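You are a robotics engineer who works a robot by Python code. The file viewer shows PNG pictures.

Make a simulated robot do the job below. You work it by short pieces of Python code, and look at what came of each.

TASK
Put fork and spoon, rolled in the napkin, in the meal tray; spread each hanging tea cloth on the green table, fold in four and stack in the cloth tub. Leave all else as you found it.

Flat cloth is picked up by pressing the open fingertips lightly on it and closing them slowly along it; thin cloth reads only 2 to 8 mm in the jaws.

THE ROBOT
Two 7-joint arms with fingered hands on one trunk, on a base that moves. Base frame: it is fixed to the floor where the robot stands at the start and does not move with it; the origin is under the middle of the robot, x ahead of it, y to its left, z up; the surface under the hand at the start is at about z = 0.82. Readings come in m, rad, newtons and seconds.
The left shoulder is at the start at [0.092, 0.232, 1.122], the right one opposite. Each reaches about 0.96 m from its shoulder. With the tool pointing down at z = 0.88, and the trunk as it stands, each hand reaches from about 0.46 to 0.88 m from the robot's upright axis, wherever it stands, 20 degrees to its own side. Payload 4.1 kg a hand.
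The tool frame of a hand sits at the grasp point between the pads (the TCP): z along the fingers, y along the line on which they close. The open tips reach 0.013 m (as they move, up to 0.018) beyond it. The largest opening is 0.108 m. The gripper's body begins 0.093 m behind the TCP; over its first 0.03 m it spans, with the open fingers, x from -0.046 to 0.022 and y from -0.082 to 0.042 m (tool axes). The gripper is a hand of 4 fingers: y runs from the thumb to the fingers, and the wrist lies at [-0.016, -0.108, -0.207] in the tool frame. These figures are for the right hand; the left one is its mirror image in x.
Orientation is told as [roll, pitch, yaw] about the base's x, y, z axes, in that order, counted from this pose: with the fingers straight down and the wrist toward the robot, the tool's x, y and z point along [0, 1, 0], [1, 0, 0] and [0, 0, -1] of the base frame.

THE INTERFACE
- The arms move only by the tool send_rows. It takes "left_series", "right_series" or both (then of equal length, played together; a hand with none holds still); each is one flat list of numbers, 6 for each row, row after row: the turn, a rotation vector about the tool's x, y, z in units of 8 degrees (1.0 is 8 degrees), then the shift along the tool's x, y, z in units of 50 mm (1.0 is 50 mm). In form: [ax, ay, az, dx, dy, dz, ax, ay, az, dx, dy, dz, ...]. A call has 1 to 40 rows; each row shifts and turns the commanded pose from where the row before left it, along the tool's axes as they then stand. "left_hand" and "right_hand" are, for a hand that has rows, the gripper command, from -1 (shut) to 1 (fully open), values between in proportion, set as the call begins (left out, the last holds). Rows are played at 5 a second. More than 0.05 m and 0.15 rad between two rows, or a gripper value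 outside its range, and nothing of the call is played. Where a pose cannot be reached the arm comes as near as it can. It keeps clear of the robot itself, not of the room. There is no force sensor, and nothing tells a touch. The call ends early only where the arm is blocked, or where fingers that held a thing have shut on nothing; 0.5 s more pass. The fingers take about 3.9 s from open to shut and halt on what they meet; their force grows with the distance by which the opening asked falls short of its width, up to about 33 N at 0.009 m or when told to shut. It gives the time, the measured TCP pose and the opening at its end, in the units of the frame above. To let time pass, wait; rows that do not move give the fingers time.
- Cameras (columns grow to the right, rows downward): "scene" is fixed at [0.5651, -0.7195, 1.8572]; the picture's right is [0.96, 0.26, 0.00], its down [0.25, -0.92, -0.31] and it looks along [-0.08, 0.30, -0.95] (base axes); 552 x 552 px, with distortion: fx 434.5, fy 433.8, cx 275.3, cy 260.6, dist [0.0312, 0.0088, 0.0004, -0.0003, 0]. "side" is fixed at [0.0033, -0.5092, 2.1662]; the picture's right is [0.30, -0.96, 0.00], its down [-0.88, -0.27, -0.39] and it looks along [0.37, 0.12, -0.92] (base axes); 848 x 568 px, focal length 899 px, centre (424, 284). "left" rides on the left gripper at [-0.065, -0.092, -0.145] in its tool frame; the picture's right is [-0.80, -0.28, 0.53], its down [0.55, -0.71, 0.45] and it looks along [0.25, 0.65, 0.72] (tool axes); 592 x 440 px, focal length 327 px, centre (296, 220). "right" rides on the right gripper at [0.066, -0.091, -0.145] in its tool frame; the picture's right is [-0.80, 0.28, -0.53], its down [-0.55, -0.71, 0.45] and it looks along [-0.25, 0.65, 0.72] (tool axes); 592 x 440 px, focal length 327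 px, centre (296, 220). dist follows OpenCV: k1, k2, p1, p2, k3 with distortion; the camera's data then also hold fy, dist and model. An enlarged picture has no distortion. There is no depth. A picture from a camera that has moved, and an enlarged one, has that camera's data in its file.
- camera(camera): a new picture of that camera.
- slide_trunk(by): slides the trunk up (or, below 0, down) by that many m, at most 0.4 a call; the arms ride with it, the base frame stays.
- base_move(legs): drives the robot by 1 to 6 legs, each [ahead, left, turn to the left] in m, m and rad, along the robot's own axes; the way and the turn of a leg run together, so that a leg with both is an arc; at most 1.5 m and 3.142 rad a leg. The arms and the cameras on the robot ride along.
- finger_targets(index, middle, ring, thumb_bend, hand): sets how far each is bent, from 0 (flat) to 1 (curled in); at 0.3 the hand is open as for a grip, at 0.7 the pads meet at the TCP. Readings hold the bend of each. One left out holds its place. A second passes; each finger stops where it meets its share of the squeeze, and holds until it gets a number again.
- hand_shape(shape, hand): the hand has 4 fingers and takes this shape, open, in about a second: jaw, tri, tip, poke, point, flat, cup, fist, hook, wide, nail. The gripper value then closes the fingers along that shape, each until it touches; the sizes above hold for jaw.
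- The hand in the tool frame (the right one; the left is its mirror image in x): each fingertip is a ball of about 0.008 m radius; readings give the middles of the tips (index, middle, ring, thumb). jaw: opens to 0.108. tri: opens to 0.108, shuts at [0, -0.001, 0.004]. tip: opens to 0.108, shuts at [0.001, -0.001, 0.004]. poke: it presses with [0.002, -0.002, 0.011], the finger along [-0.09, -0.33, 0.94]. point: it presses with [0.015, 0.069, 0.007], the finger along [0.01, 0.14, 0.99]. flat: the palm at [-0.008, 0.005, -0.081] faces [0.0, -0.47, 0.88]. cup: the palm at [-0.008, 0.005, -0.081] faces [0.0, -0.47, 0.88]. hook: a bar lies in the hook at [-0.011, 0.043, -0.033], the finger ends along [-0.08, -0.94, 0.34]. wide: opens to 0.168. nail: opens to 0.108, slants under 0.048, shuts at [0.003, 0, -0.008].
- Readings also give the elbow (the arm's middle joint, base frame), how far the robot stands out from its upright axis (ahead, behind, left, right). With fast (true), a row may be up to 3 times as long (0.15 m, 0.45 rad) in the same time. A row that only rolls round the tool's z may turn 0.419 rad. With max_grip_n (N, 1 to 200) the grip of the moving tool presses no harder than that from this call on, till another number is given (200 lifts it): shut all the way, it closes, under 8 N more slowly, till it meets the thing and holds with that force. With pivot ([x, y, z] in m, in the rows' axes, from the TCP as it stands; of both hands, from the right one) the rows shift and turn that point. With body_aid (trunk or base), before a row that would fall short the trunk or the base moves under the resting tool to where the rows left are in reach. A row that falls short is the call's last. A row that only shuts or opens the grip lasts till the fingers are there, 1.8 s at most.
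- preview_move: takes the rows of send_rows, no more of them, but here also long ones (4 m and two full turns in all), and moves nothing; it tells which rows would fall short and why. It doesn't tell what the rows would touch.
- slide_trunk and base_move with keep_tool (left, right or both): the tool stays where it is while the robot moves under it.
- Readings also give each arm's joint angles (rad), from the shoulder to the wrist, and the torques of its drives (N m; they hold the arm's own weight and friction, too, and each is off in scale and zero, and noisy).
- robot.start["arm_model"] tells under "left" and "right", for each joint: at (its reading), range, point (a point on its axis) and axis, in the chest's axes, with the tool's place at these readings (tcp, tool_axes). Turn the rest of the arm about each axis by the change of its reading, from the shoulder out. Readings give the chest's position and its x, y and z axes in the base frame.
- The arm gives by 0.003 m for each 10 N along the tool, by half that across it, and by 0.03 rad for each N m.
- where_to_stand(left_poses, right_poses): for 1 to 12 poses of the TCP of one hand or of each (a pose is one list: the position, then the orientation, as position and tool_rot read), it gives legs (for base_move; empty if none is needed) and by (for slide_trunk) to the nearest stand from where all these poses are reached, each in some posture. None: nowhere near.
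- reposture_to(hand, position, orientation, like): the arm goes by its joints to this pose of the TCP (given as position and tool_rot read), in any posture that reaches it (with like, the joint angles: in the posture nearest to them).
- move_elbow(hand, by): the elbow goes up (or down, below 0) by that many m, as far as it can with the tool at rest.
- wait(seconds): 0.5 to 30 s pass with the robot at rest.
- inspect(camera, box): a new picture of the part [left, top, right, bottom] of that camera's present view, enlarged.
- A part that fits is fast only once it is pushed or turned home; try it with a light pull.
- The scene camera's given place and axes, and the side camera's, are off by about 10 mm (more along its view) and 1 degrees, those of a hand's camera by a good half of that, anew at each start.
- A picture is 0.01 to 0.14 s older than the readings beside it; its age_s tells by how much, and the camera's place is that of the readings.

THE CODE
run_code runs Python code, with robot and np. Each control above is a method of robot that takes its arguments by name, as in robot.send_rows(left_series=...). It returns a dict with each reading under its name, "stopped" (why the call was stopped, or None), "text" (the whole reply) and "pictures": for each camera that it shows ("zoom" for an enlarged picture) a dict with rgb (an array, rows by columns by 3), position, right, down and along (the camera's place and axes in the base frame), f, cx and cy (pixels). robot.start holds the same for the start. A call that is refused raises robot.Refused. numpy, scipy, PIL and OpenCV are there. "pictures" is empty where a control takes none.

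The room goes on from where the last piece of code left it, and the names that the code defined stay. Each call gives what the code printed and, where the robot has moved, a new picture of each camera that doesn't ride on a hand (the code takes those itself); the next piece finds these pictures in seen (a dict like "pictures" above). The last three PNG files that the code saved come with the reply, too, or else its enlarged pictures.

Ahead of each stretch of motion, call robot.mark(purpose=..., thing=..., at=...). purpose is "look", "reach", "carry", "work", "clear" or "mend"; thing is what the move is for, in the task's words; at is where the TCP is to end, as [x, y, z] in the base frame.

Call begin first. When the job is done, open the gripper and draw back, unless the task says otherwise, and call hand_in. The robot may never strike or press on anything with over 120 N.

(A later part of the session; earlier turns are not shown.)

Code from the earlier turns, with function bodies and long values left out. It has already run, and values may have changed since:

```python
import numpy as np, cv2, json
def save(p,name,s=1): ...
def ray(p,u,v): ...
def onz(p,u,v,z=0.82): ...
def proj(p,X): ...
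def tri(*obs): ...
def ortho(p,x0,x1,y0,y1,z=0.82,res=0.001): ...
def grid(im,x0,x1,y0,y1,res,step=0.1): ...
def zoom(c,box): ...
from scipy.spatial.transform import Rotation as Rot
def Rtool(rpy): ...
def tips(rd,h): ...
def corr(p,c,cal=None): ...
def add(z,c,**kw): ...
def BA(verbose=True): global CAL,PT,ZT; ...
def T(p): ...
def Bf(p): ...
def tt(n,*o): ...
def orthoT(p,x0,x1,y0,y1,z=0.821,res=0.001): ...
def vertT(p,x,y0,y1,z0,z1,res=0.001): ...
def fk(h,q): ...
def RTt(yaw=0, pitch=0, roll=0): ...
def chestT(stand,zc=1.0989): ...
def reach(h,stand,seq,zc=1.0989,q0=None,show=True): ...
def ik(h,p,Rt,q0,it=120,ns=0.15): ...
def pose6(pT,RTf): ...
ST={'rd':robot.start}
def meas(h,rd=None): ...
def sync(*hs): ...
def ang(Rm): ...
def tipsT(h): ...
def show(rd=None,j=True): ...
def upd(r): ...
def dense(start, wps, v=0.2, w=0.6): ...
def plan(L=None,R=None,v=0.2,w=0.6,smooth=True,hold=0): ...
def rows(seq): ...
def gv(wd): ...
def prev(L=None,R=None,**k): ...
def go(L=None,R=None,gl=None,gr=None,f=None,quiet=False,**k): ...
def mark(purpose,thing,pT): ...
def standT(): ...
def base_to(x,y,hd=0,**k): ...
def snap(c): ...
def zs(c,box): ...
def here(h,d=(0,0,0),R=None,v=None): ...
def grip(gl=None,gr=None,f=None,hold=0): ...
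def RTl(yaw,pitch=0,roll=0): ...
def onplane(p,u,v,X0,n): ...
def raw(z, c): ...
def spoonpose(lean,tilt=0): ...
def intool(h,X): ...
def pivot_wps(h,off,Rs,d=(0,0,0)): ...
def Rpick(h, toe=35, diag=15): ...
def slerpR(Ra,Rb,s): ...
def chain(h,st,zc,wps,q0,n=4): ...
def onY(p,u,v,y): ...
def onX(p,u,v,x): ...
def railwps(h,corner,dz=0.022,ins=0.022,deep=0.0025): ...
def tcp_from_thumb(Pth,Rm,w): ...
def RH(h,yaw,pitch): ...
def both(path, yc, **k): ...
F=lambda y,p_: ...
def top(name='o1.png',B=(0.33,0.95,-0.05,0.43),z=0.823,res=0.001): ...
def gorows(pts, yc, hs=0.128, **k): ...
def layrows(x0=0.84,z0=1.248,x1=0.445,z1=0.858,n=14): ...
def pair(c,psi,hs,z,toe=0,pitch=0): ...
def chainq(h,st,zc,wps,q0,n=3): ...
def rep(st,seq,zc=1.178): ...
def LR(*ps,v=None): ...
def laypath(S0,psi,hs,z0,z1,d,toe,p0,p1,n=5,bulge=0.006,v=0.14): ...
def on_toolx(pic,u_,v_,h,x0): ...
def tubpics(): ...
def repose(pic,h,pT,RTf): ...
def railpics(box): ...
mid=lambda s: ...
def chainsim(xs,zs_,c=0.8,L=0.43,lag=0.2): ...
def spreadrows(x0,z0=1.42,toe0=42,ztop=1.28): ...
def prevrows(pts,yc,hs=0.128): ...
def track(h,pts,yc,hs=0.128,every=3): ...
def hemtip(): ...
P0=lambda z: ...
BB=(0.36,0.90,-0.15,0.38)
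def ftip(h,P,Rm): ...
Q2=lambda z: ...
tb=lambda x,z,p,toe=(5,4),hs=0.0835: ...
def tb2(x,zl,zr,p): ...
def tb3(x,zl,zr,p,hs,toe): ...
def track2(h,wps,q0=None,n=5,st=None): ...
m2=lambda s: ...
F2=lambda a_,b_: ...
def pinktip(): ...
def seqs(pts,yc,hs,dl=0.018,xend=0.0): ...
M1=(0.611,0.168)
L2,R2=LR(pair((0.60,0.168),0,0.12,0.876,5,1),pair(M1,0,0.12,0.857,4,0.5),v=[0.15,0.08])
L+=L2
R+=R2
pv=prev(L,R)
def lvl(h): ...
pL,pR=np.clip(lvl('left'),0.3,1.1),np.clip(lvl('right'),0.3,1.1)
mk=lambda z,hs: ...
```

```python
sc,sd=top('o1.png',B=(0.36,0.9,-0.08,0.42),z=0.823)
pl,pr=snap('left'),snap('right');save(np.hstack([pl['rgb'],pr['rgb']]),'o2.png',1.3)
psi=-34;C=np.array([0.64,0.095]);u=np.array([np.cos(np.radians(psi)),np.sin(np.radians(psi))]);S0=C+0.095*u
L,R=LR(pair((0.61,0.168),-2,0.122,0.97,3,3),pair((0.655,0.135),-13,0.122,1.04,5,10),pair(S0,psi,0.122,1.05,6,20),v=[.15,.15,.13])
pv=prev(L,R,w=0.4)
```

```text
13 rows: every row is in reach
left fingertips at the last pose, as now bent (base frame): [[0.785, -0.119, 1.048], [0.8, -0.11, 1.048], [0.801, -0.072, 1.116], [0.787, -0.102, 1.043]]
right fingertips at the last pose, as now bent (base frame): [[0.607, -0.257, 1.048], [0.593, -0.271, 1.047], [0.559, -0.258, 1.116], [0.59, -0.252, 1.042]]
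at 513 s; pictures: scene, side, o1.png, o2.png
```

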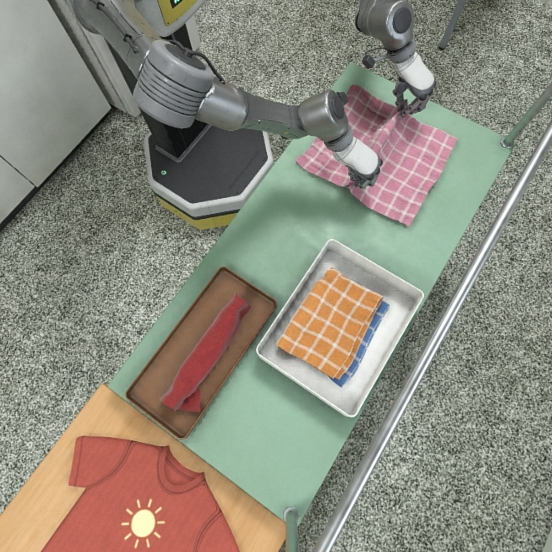

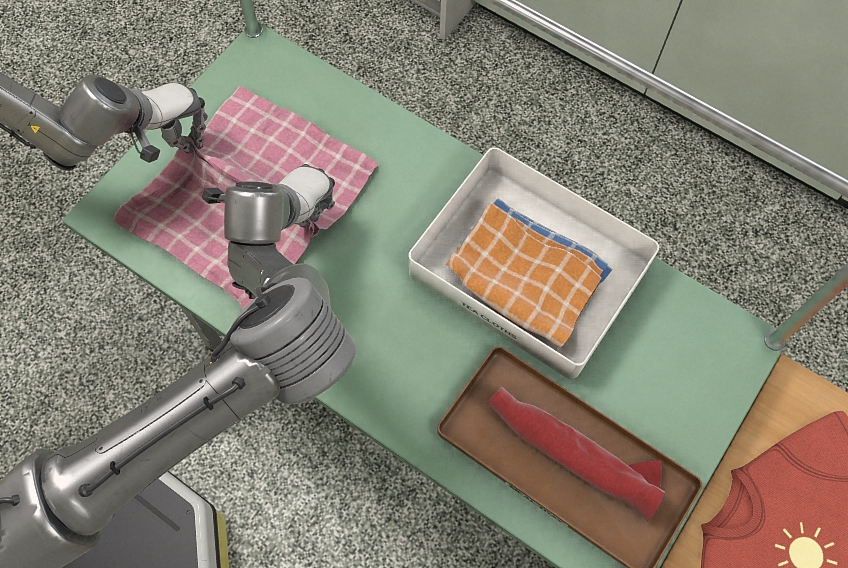

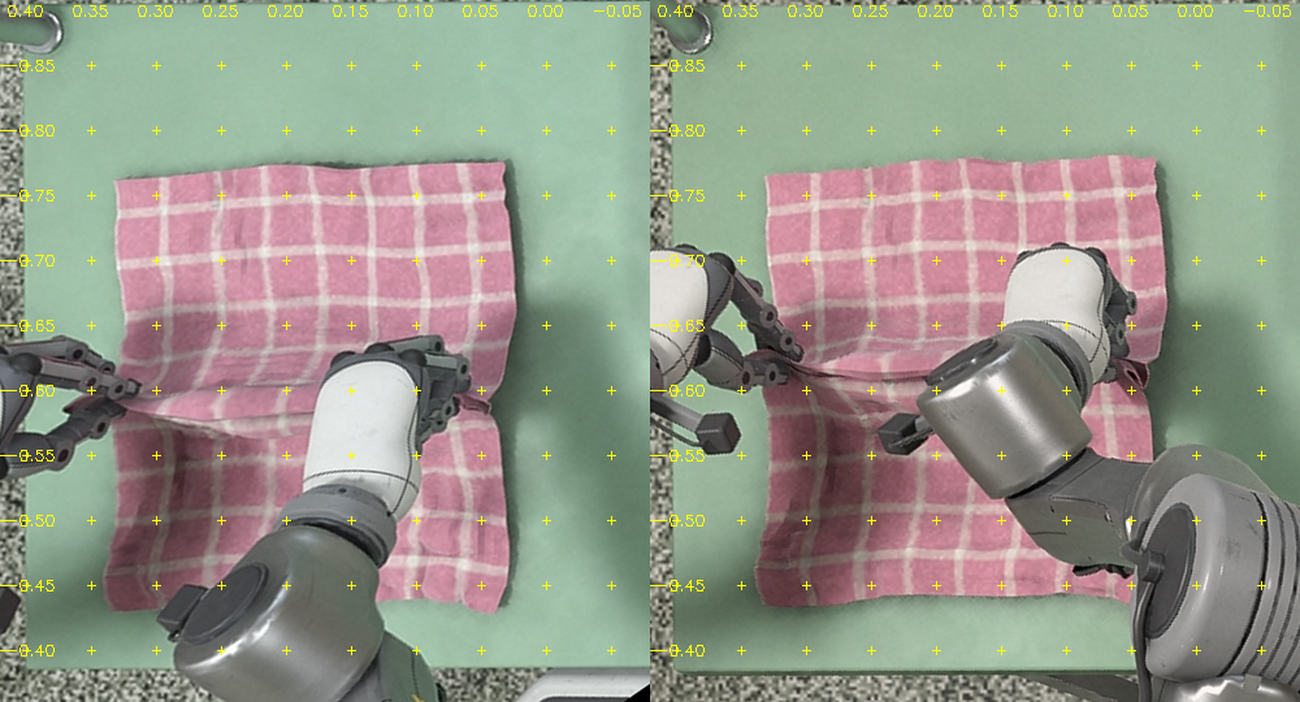

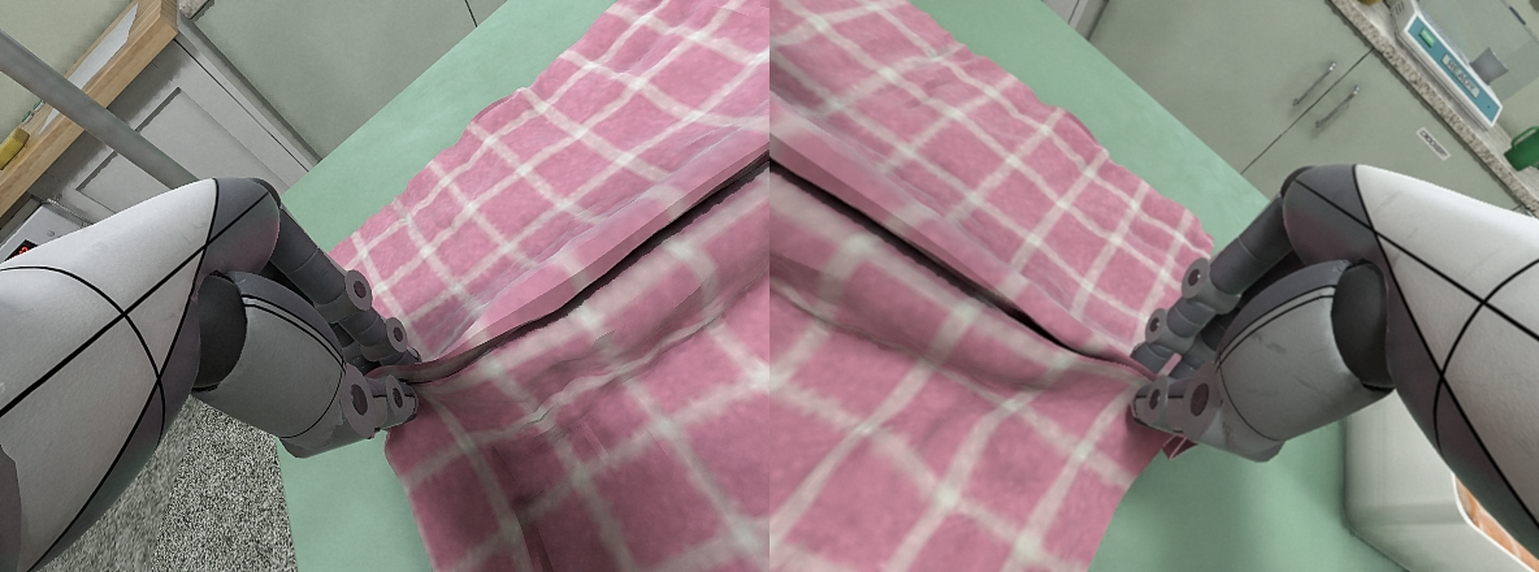

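```python
mark('work','pink tea cloth',(*S0,1.05))
go(L,R,w=0.4)
a=zs('scene',(255,45,525,315));b=zs('side',(50,0,480,400));save(np.hstack([a['rgb'],b['rgb'][:552]]),'o1.png')
pl,pr=snap('left'),snap('right');save(np.hstack([pl['rgb'],pr['rgb']]),'o2.png',1.3)
```

```text
t 516.5 stopped None
left [0.7889 0.142  1.0526] [-40.   20.2  -0.3] w 0.0 dev [ 1.9 -1.   2.6] q [ 1.79  0.51 -1.89  1.1   1.76 -0.23  0.39]
right [ 0.6499 -0.059   1.0503] [-28.1  20.2   0.1] w 0.0 dev [-0.6  0.3  0.3] q [ 1.95  0.96 -2.15  1.96  0.77 -1.23  2.19]
at 518 s; pictures: scene, side, o1.png, o2.png
```

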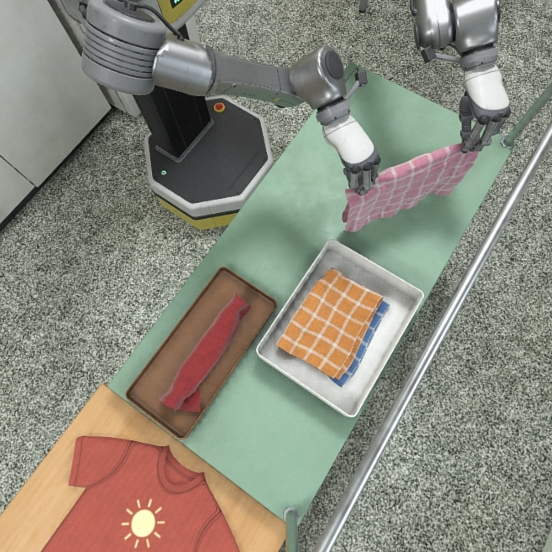

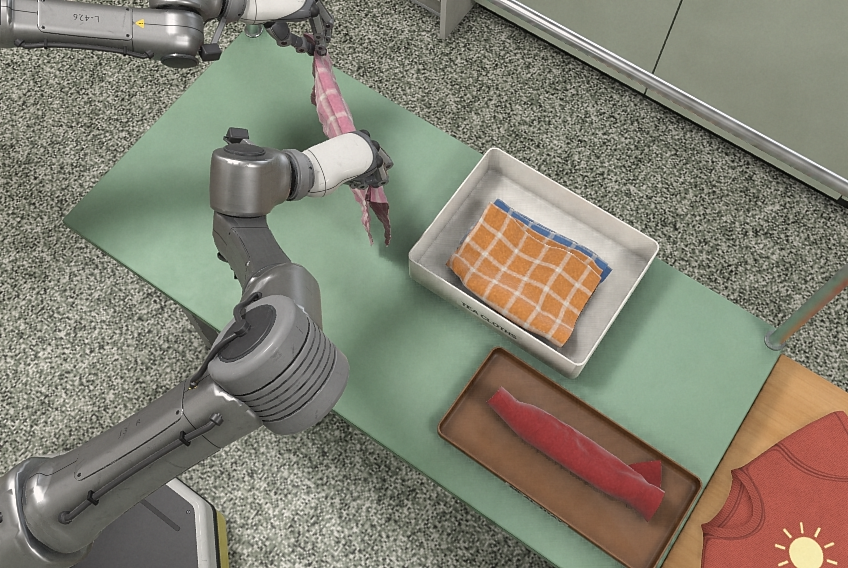

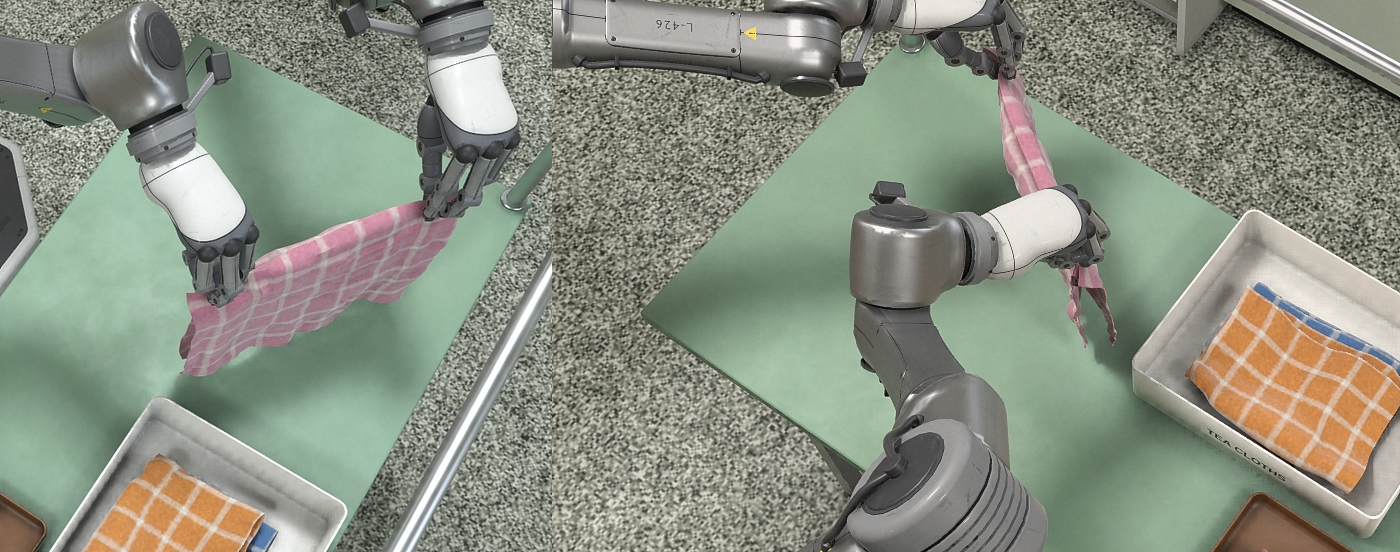

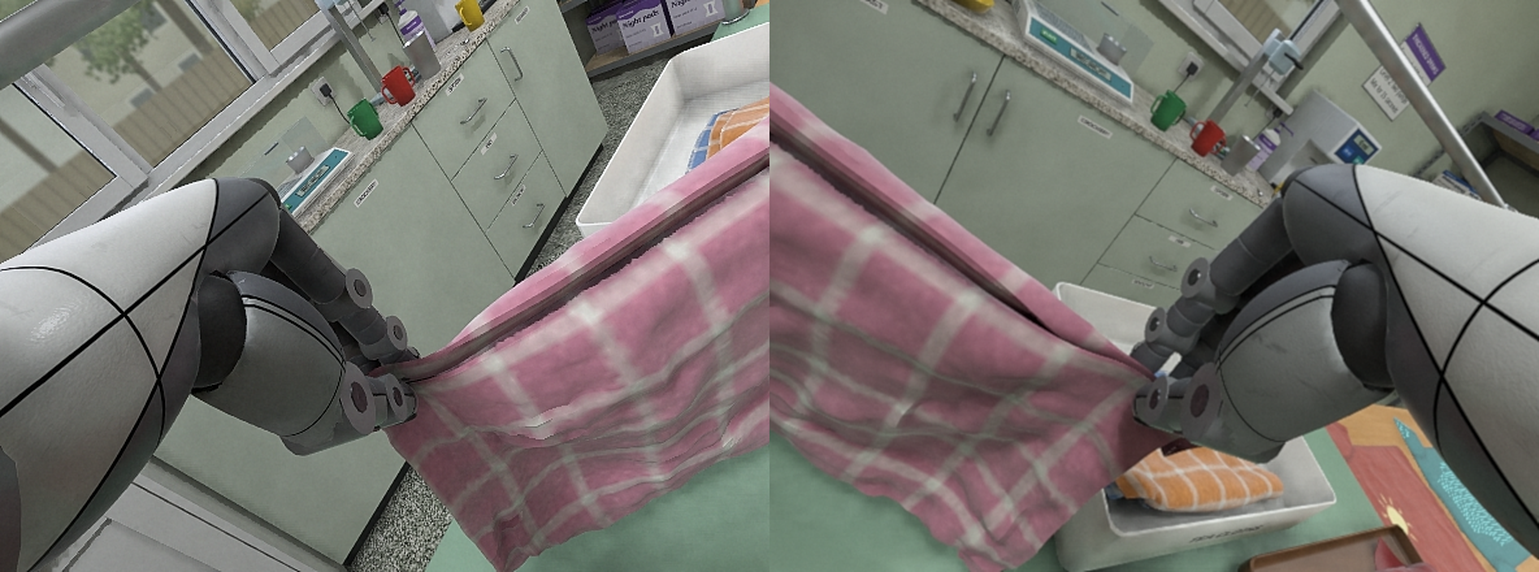

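```python
print(tt((a,185,375),(b,563,346)) if False else '')
a2=zs('scene',(325,180,405,260));b2=zs('side',(330,170,430,270));save(np.hstack([a2['rgb'],b2['rgb'][:552]]),'o1.png')
```

```text
at 519 s; pictures: o1.png
```

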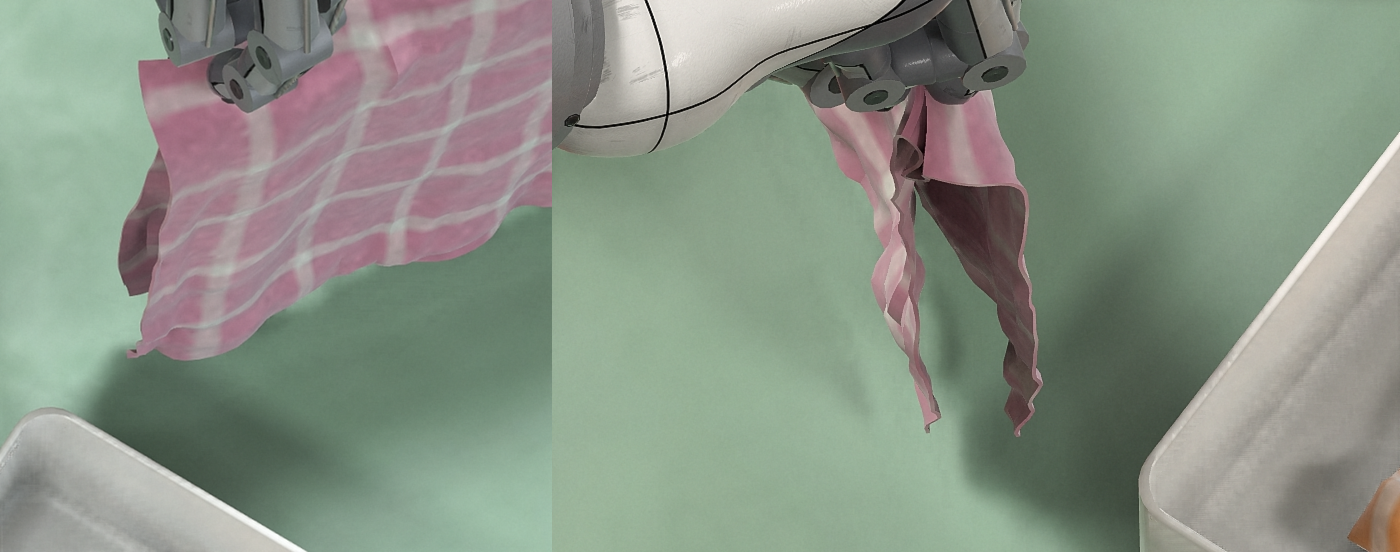

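```python
tt('far corner R',(a2,128,354),(b2,1018-552,435))
tt('near corner R',(a2,130,295),(b2,927-552,432))
tt('near corner R hand',(pr,(1015-770)/1.3,565/1.3),(b2,927-552,432))
for z in (0.83,0.84,0.85,0.86):
    print(z,'far L',T(onz(a,395,300,z)),'near L',T(onz(pl,500/1.3,571/1.3,z)))
```

```text
far corner R [ 0.6481 -0.0826  0.8537] [0.0004, 0.0004]
near corner R [ 0.6362 -0.059   0.847 ] [0.0, 0.0]
near corner R hand [ 0.6291 -0.0692  0.8785] [0.004, 0.004]
0.83 far L [0.8129 0.1674 0.83  ] near L [0.8347 0.1748 0.83  ]
0.84 far L [0.8123 0.1609 0.84  ] near L [0.8288 0.175  0.84  ]
0.85 far L [0.8118 0.1544 0.85  ] near L [0.8228 0.1751 0.85  ]
0.86 far L [0.8112 0.1478 0.86  ] near L [0.8169 0.1752 0.86  ]
at 519 s; pictures: none, as the robot has not moved
```

```python
L,R=laypath(S0-0.008*u,psi,0.122,1.03,0.843,0.20,6,20,14,bulge=0.008)
pv=prev(L,R)
if 'every row is in reach' in pv['text']:
    mark('work','pink tea cloth',(*(S0-0.208*u),0.843))
    go(L,R)
    sc,sd=top('o1.png',B=BB,z=0.826)
    pl,pr=snap('left'),snap('right');save(np.hstack([pl['rgb'],pr['rgb']]),'o2.png',1.3)
```

```text
13 rows: every row is in reach
left fingertips at the last pose, as now bent (base frame): [[0.658, 0.045, 0.84], [0.673, 0.053, 0.839], [0.678, 0.086, 0.911], [0.659, 0.062, 0.836]]
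right fingertips at the last pose, as now bent (base frame): [[0.481, -0.094, 0.84], [0.465, -0.106, 0.838], [0.437, -0.099, 0.91], [0.463, -0.087, 0.835]]
t 522.0 stopped None
left [0.6157 0.2598 0.843 ] [-39.8  14.2   0. ] w 0.0 dev [1.1 0.5 0. ] q [ 1.16  0.89 -1.57  1.73  0.41 -0.44  1.15]
right [0.4784 0.058  0.8432] [-28.2  14.4  -0.1] w 0.0 dev [0.3 0.9 0.2] q [ 1.54  0.65 -2.07  2.21  0.59 -1.67  2.64]
at 522 s; pictures: scene, side, o1.png, o2.png
```

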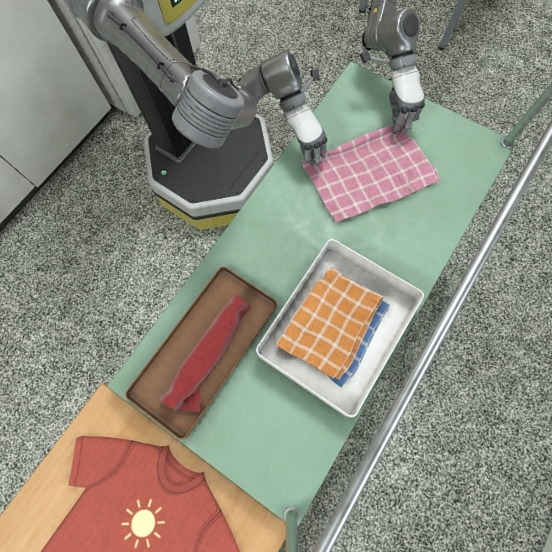

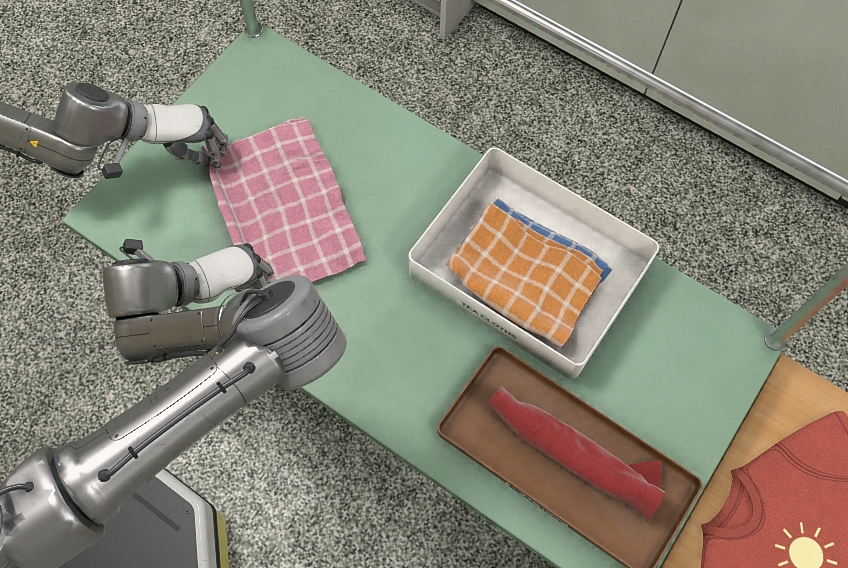

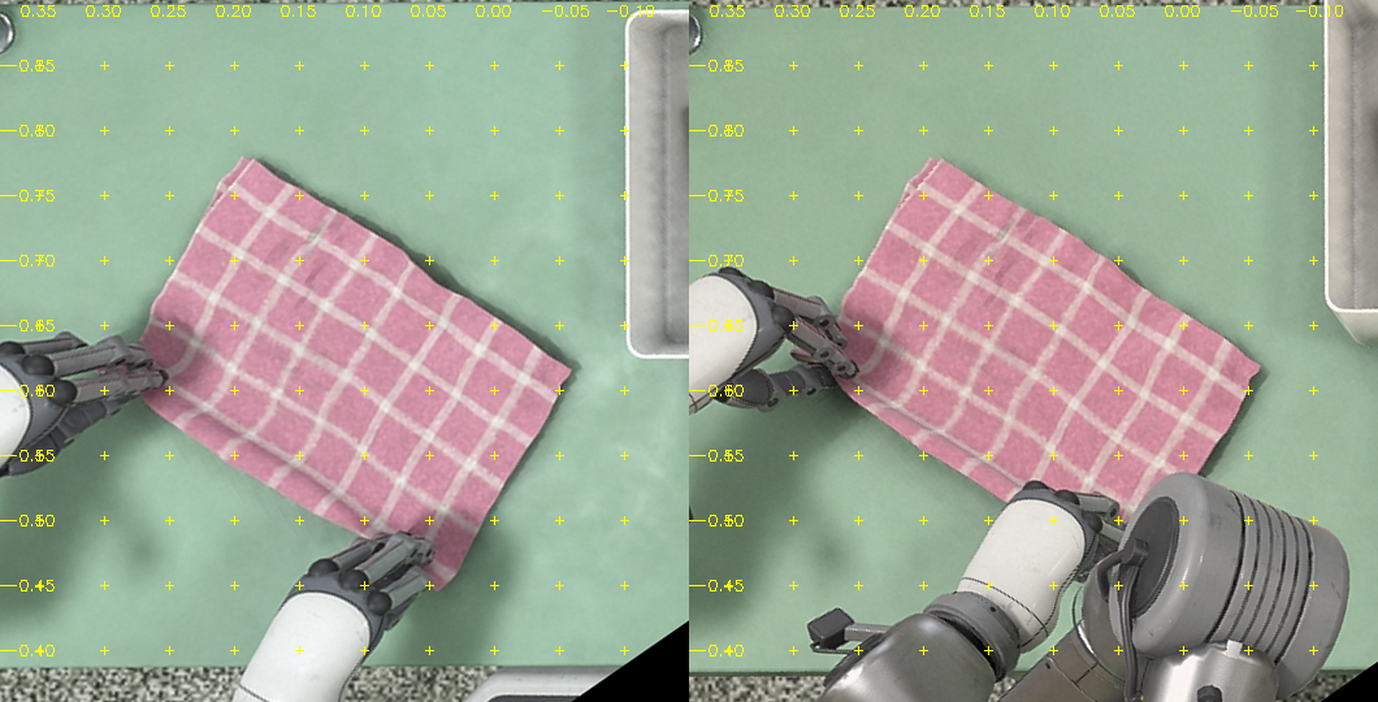

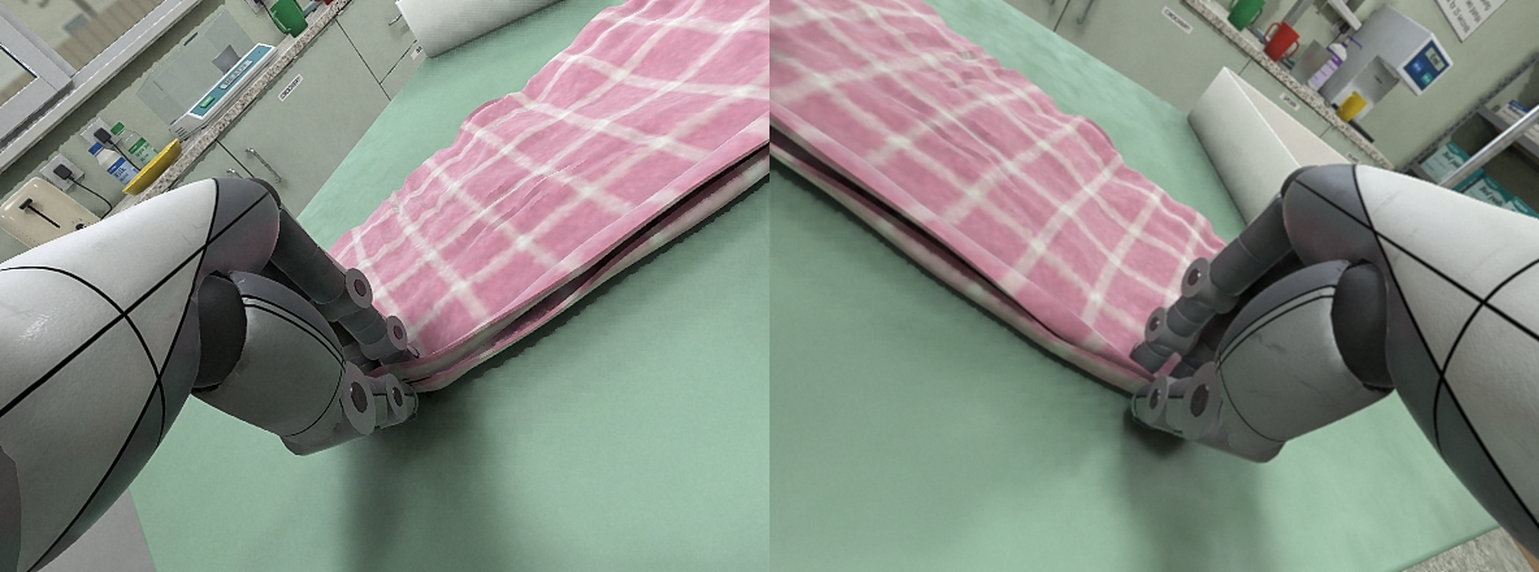

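```python
E=S0-0.208*u
mark('clear','pink tea cloth',(*(E-0.012*u),0.891))
L,R=LR(pair(E,psi,0.122,0.846,6,14));go(L,R,gl=0.085,gr=0.085,hold=2,quiet=True)
L,R=LR(pair(E-0.010*u,psi,0.122,0.850,6,13),pair(E-0.012*u,psi,0.122,0.895,6,5),v=[0.06,0.1]);go(L,R)
sc,sd=top('o1.png',B=BB,z=0.826)
pl,pr=snap('left'),snap('right');save(np.hstack([pl['rgb'],pr['rgb']]),'o2.png',1.3)
```

```text
t 524.4 stopped None
left [0.6046 0.2675 0.8955] [-39.7   5.5  -0.1] w 0.0864 dev [-0.   1.5  0.5] q [ 1.48  0.94 -1.8   1.83  0.77 -0.48  1.08]
right [0.4673 0.0642 0.8946] [-28.1   4.9  -0.3] w 0.0828 dev [-0.8  0.4 -0.4] q [ 1.65  0.76 -1.95  2.29  0.81 -1.56  2.52]
at 524 s; pictures: scene, side, o1.png, o2.png
```

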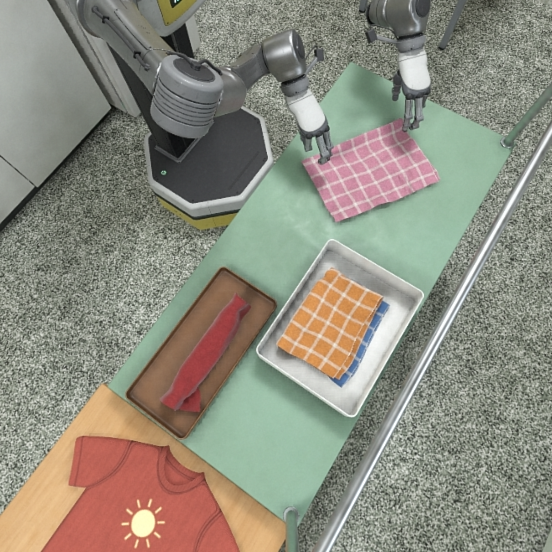

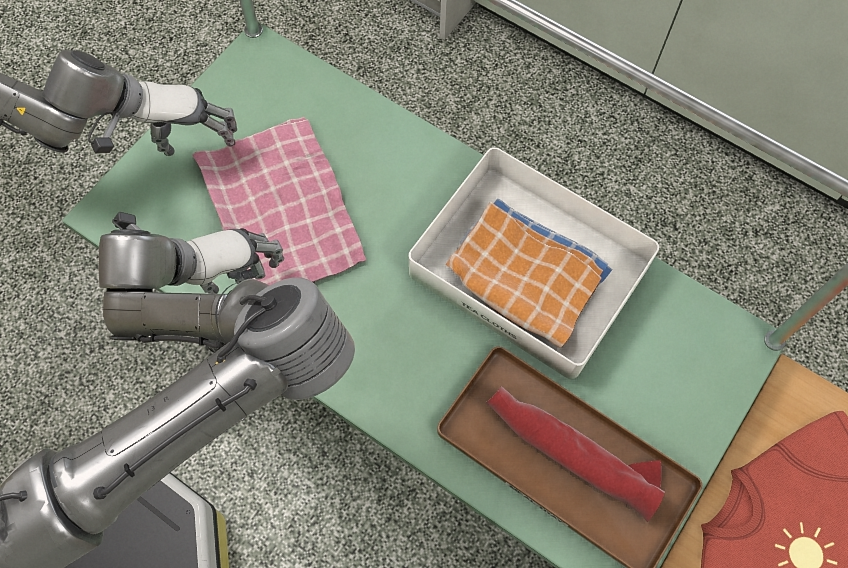

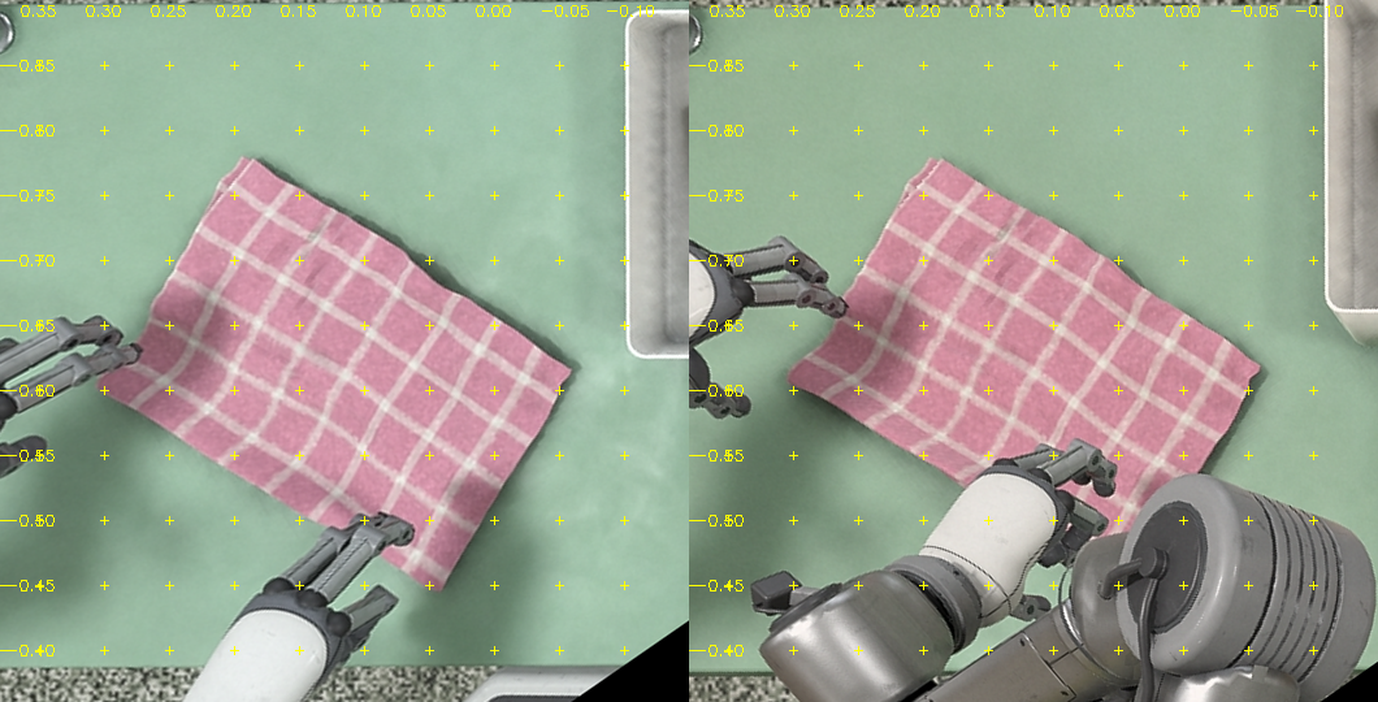

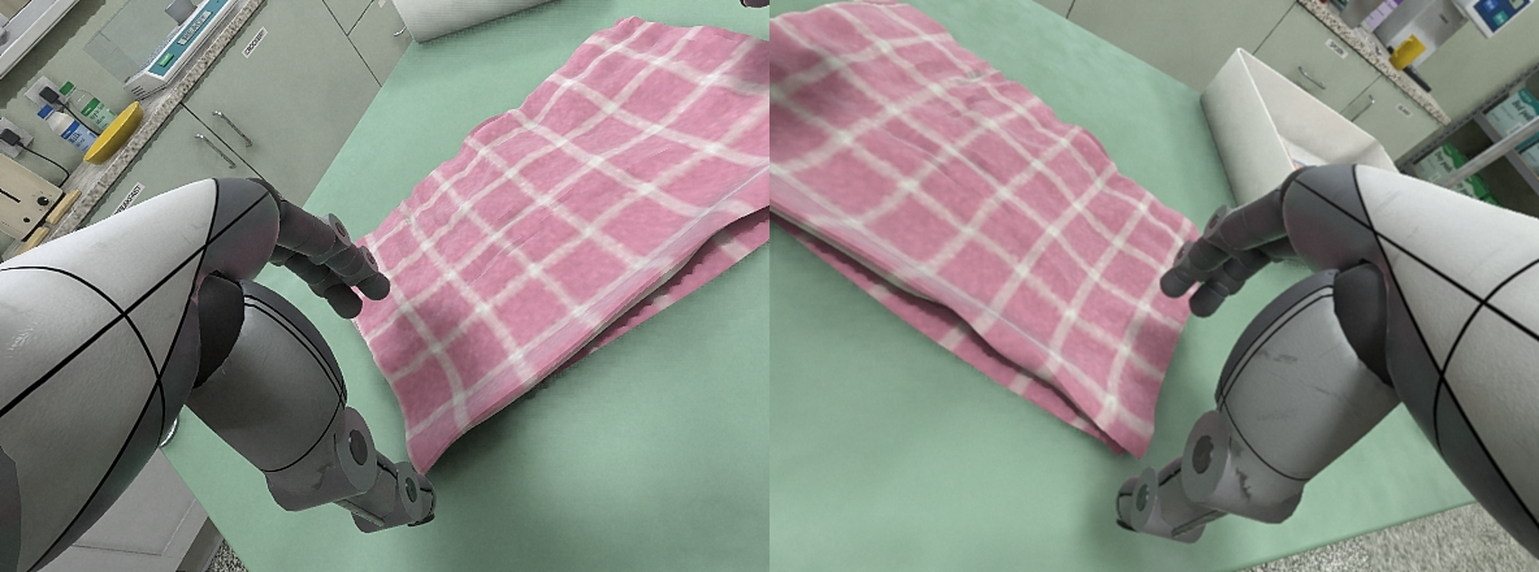

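```python
a2=zs('scene',(295,105,445,235));b2=zs('side',(180,100,390,300));save(np.hstack([a2['rgb'][:552] if a2['rgb'].shape[0]>=552 else np.pad(a2['rgb'],((0,552-a2['rgb'].shape[0]),(0,0),(0,0))),b2['rgb'][:552]]),'o1.png')
print(a2['rgb'].shape,b2['rgb'].shape)
l2=zs('left',(280,120,592,400));r2=zs('right',(0,120,312,400));save(np.hstack([l2['rgb'],r2['rgb']]),'o2.png',1.3)
for z in (0.825,0.835,0.845):
    print(z,T(onz(pl,425/1.3,470/1.3,z)),T(onz(pr,(1143-770)/1.3,456/1.3,z)))
```

```text
(552, 552, 3) (568, 848, 3)
0.825 [0.6088 0.2965 0.825 ] [0.4491 0.0337 0.825 ]
0.835 [0.6026 0.2959 0.835 ] [0.4472 0.0405 0.835 ]
0.845 [0.5964 0.2953 0.845 ] [0.4452 0.0473 0.845 ]
at 524 s; pictures: o1.png, o2.png
```

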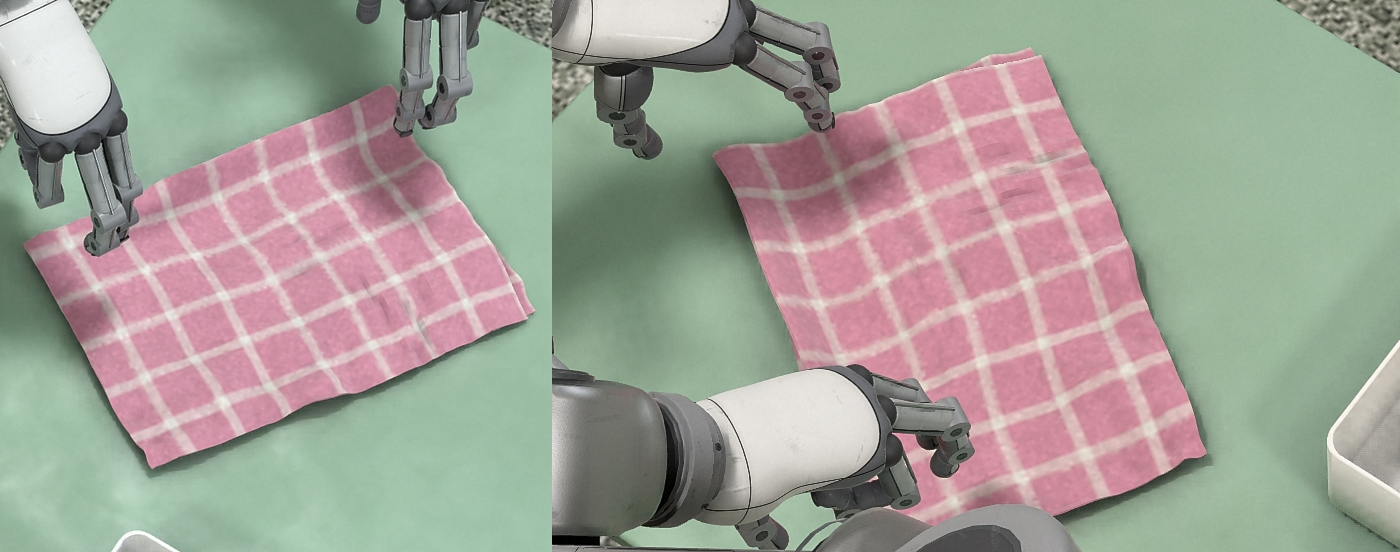

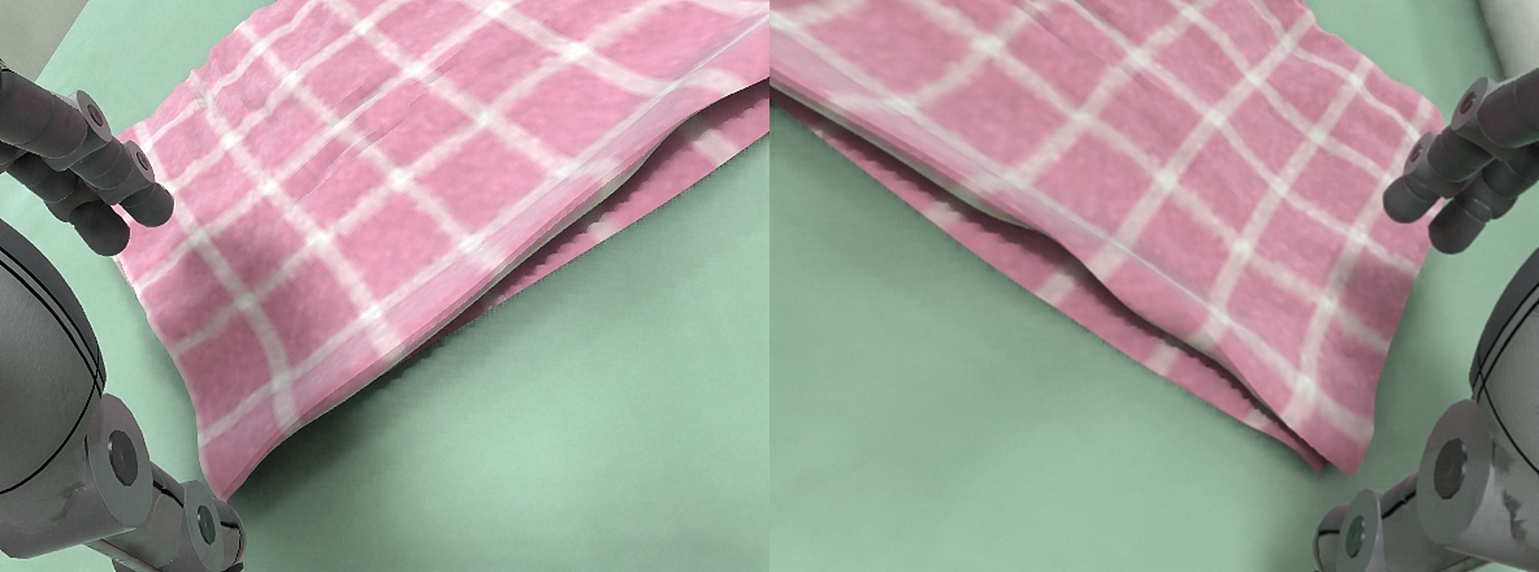

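```python
cL=tt('crease L',(a2,390,85),(b2,713-552,152))
cR=tt('crease R',(a2,24,243),(r2,(1357-770)/1.3,474/1.3))
hL=tt('hem L',(a2,527,319),(b2,1042-552,56))
hR=tt('hem R',(a2,151,470),(b2,1206-552,456))
print('low crease R',T(onz(r2,(1322-770)/1.3,472/1.3,0.824)))
m1=(cL+cR)/2;m2=(hL+hR)/2;print(m1,m2,np.linalg.norm(m2-m1),np.degrees(np.arctan2(*(m2-m1)[1::-1])),np.linalg.norm(cL-cR),np.linalg.norm(hL-hR))
print(np.degrees(np.arctan2(*(cL-cR)[1::-1])),np.degrees(np.arctan2(*(hL-hR)[1::-1])))
print(np.round(ST['rd']['left_fingertips'],4),np.round(ST['rd']['right_fingertips'],4))
```

```text
crease L [0.6049 0.2995 0.8353] [0.0008, 0.0008]
crease R [0.4474 0.039  0.8327] [0.0006, 0.0006]
hem L [0.7791 0.1854 0.8247] [0.0003, 0.0003]
hem R [ 0.6168 -0.061   0.8271] [0.0, 0.0]
low crease R [0.4498 0.0469 0.824 ]
[0.5261 0.1693 0.834 ] [0.698  0.0622 0.8259] 0.20263364725533617 -31.930299379434338 0.3044632982807614 0.2950927989633092
58.84411897234717 56.62920343191262
[[-0.0084  0.0497  0.0047]
 [ 0.009   0.0499  0.0037]
 [ 0.0269 -0.0071 -0.0603]
 [ 0.0058 -0.0499  0.0034]] [[ 0.0096  0.05    0.0041]
 [-0.0104  0.0502  0.0035]
 [-0.0271 -0.0085 -0.0601]
 [-0.0056 -0.0502  0.0027]]
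at 524 s; pictures: none, as the robot has not moved
```

```python
def pairL(c,psi,hs,z,toe=0,pitch=0,lean=0,dzl=0):
    l,r_=pair(c,psi,hs,z,toe,pitch)
    out=[]
    for (p,Rm),s,dz in ((l,1,dzl),(r_,-1,0)):
        # lean: the top of the hand goes outward
        Rn=Rm@Rot.from_rotvec([0,-s*np.radians(lean),0]).as_matrix() if isinstance(Rm,np.ndarray) else None
        out.append((p+np.array([0,0,dz]),Rn))
    return tuple(out)
ps2=58.0;hq=0.076
e=(m2-m1)[:2]/np.linalg.norm((m2-m1)[:2]);C2=((m1+m2)/2)[:2]+0.001*e
for P in (pair(C2,ps2,0.082,0.858,(5,3),0.5),pairL(C2,ps2,hq,0.858,(5,5),0.5,2.5)):
    cl=P[0][0]+P[0][1]@np.array([-0.065,-0.092,-0.145]);cr=P[1][0]+P[1][1]@np.array([0.066,-0.091,-0.145]);print(P[0][0],P[1][0],np.linalg.norm(cl-cr))
L,R=LR(pairL((0.565,0.15),-4,0.105,0.90,7,3,1),pairL((0.597,0.128),30,0.086,0.892,6,1,2),pairL(C2,ps2,hq,0.860,5,0.5,2.5),v=[.15,.15,.1])
pv=prev(L,R,w=0.5)
```

```text
[0.5433 0.1587 0.858 ] [0.6824 0.0717 0.858 ] 0.04639068615301528
[0.5484 0.1555 0.858 ] [0.6773 0.0749 0.858 ] 0.05040600285594429
17 rows: every row is in reach
left fingertips at the last pose, as now bent (base frame): [[0.616, -0.004, 0.856], [0.606, 0.01, 0.856], [0.547, -0.005, 0.919], [0.526, -0.049, 0.857]]
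right fingertips at the last pose, as now bent (base frame): [[0.696, -0.101, 0.856], [0.709, -0.115, 0.855], [0.681, -0.17, 0.918], [0.635, -0.182, 0.857]]
at 524 s; pictures: scene, side
```

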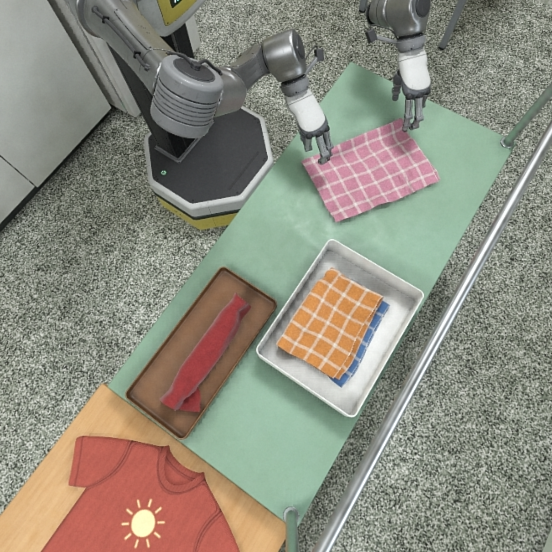

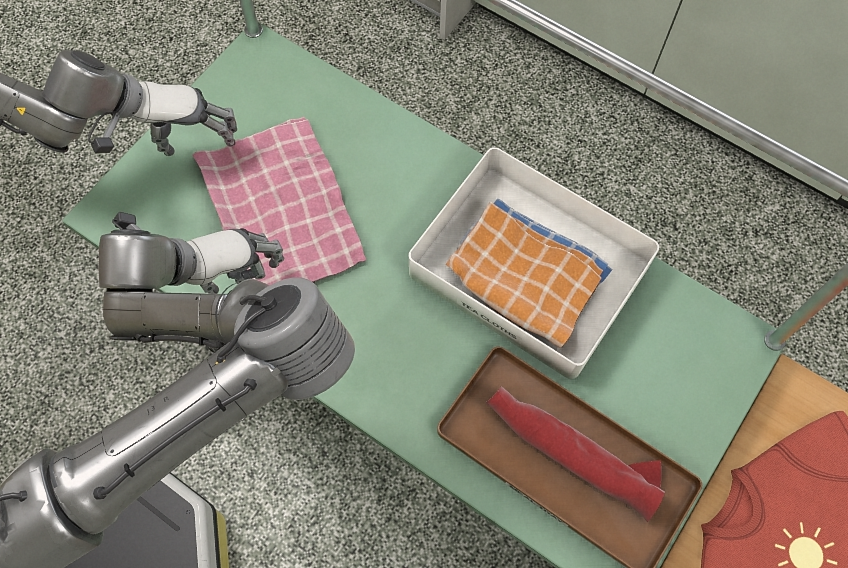

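```python
mark('reach','pink tea cloth',(*C2,0.834))
go(L,R,w=0.5)
sc,sd=top('o1.png',B=BB,z=0.826)
pl,pr=snap('left'),snap('right');save(np.hstack([pl['rgb'],pr['rgb']]),'o2.png',1.3)
print(np.round(tipsT('left'),4));print(np.round(tipsT('right'),4))
```

```text
t 529.0 stopped None
left [0.5498 0.1565 0.8603] [53.1  0.4 -2.5] w 0.0864 dev [1.4 1.  0.3] q [ 1.4   0.34 -1.53  1.63  0.99 -1.83  2.54]
right [0.678  0.074  0.8595] [62.9  0.4  2.3] w 0.0828 dev [ 0.7 -0.9 -0.5] q [ 1.71  0.54 -2.55  1.09  0.58  0.58  1.43]
[[0.5865 0.1911 0.8563]
 [0.5727 0.2017 0.8566]
 [0.5217 0.1682 0.9193]
 [0.5154 0.1199 0.8563]]
[[0.6921 0.123  0.8561]
 [0.71   0.114  0.8559]
 [0.7002 0.0526 0.9184]
 [0.66   0.0268 0.8562]]
at 529 s; pictures: scene, side, o1.png, o2.png
```

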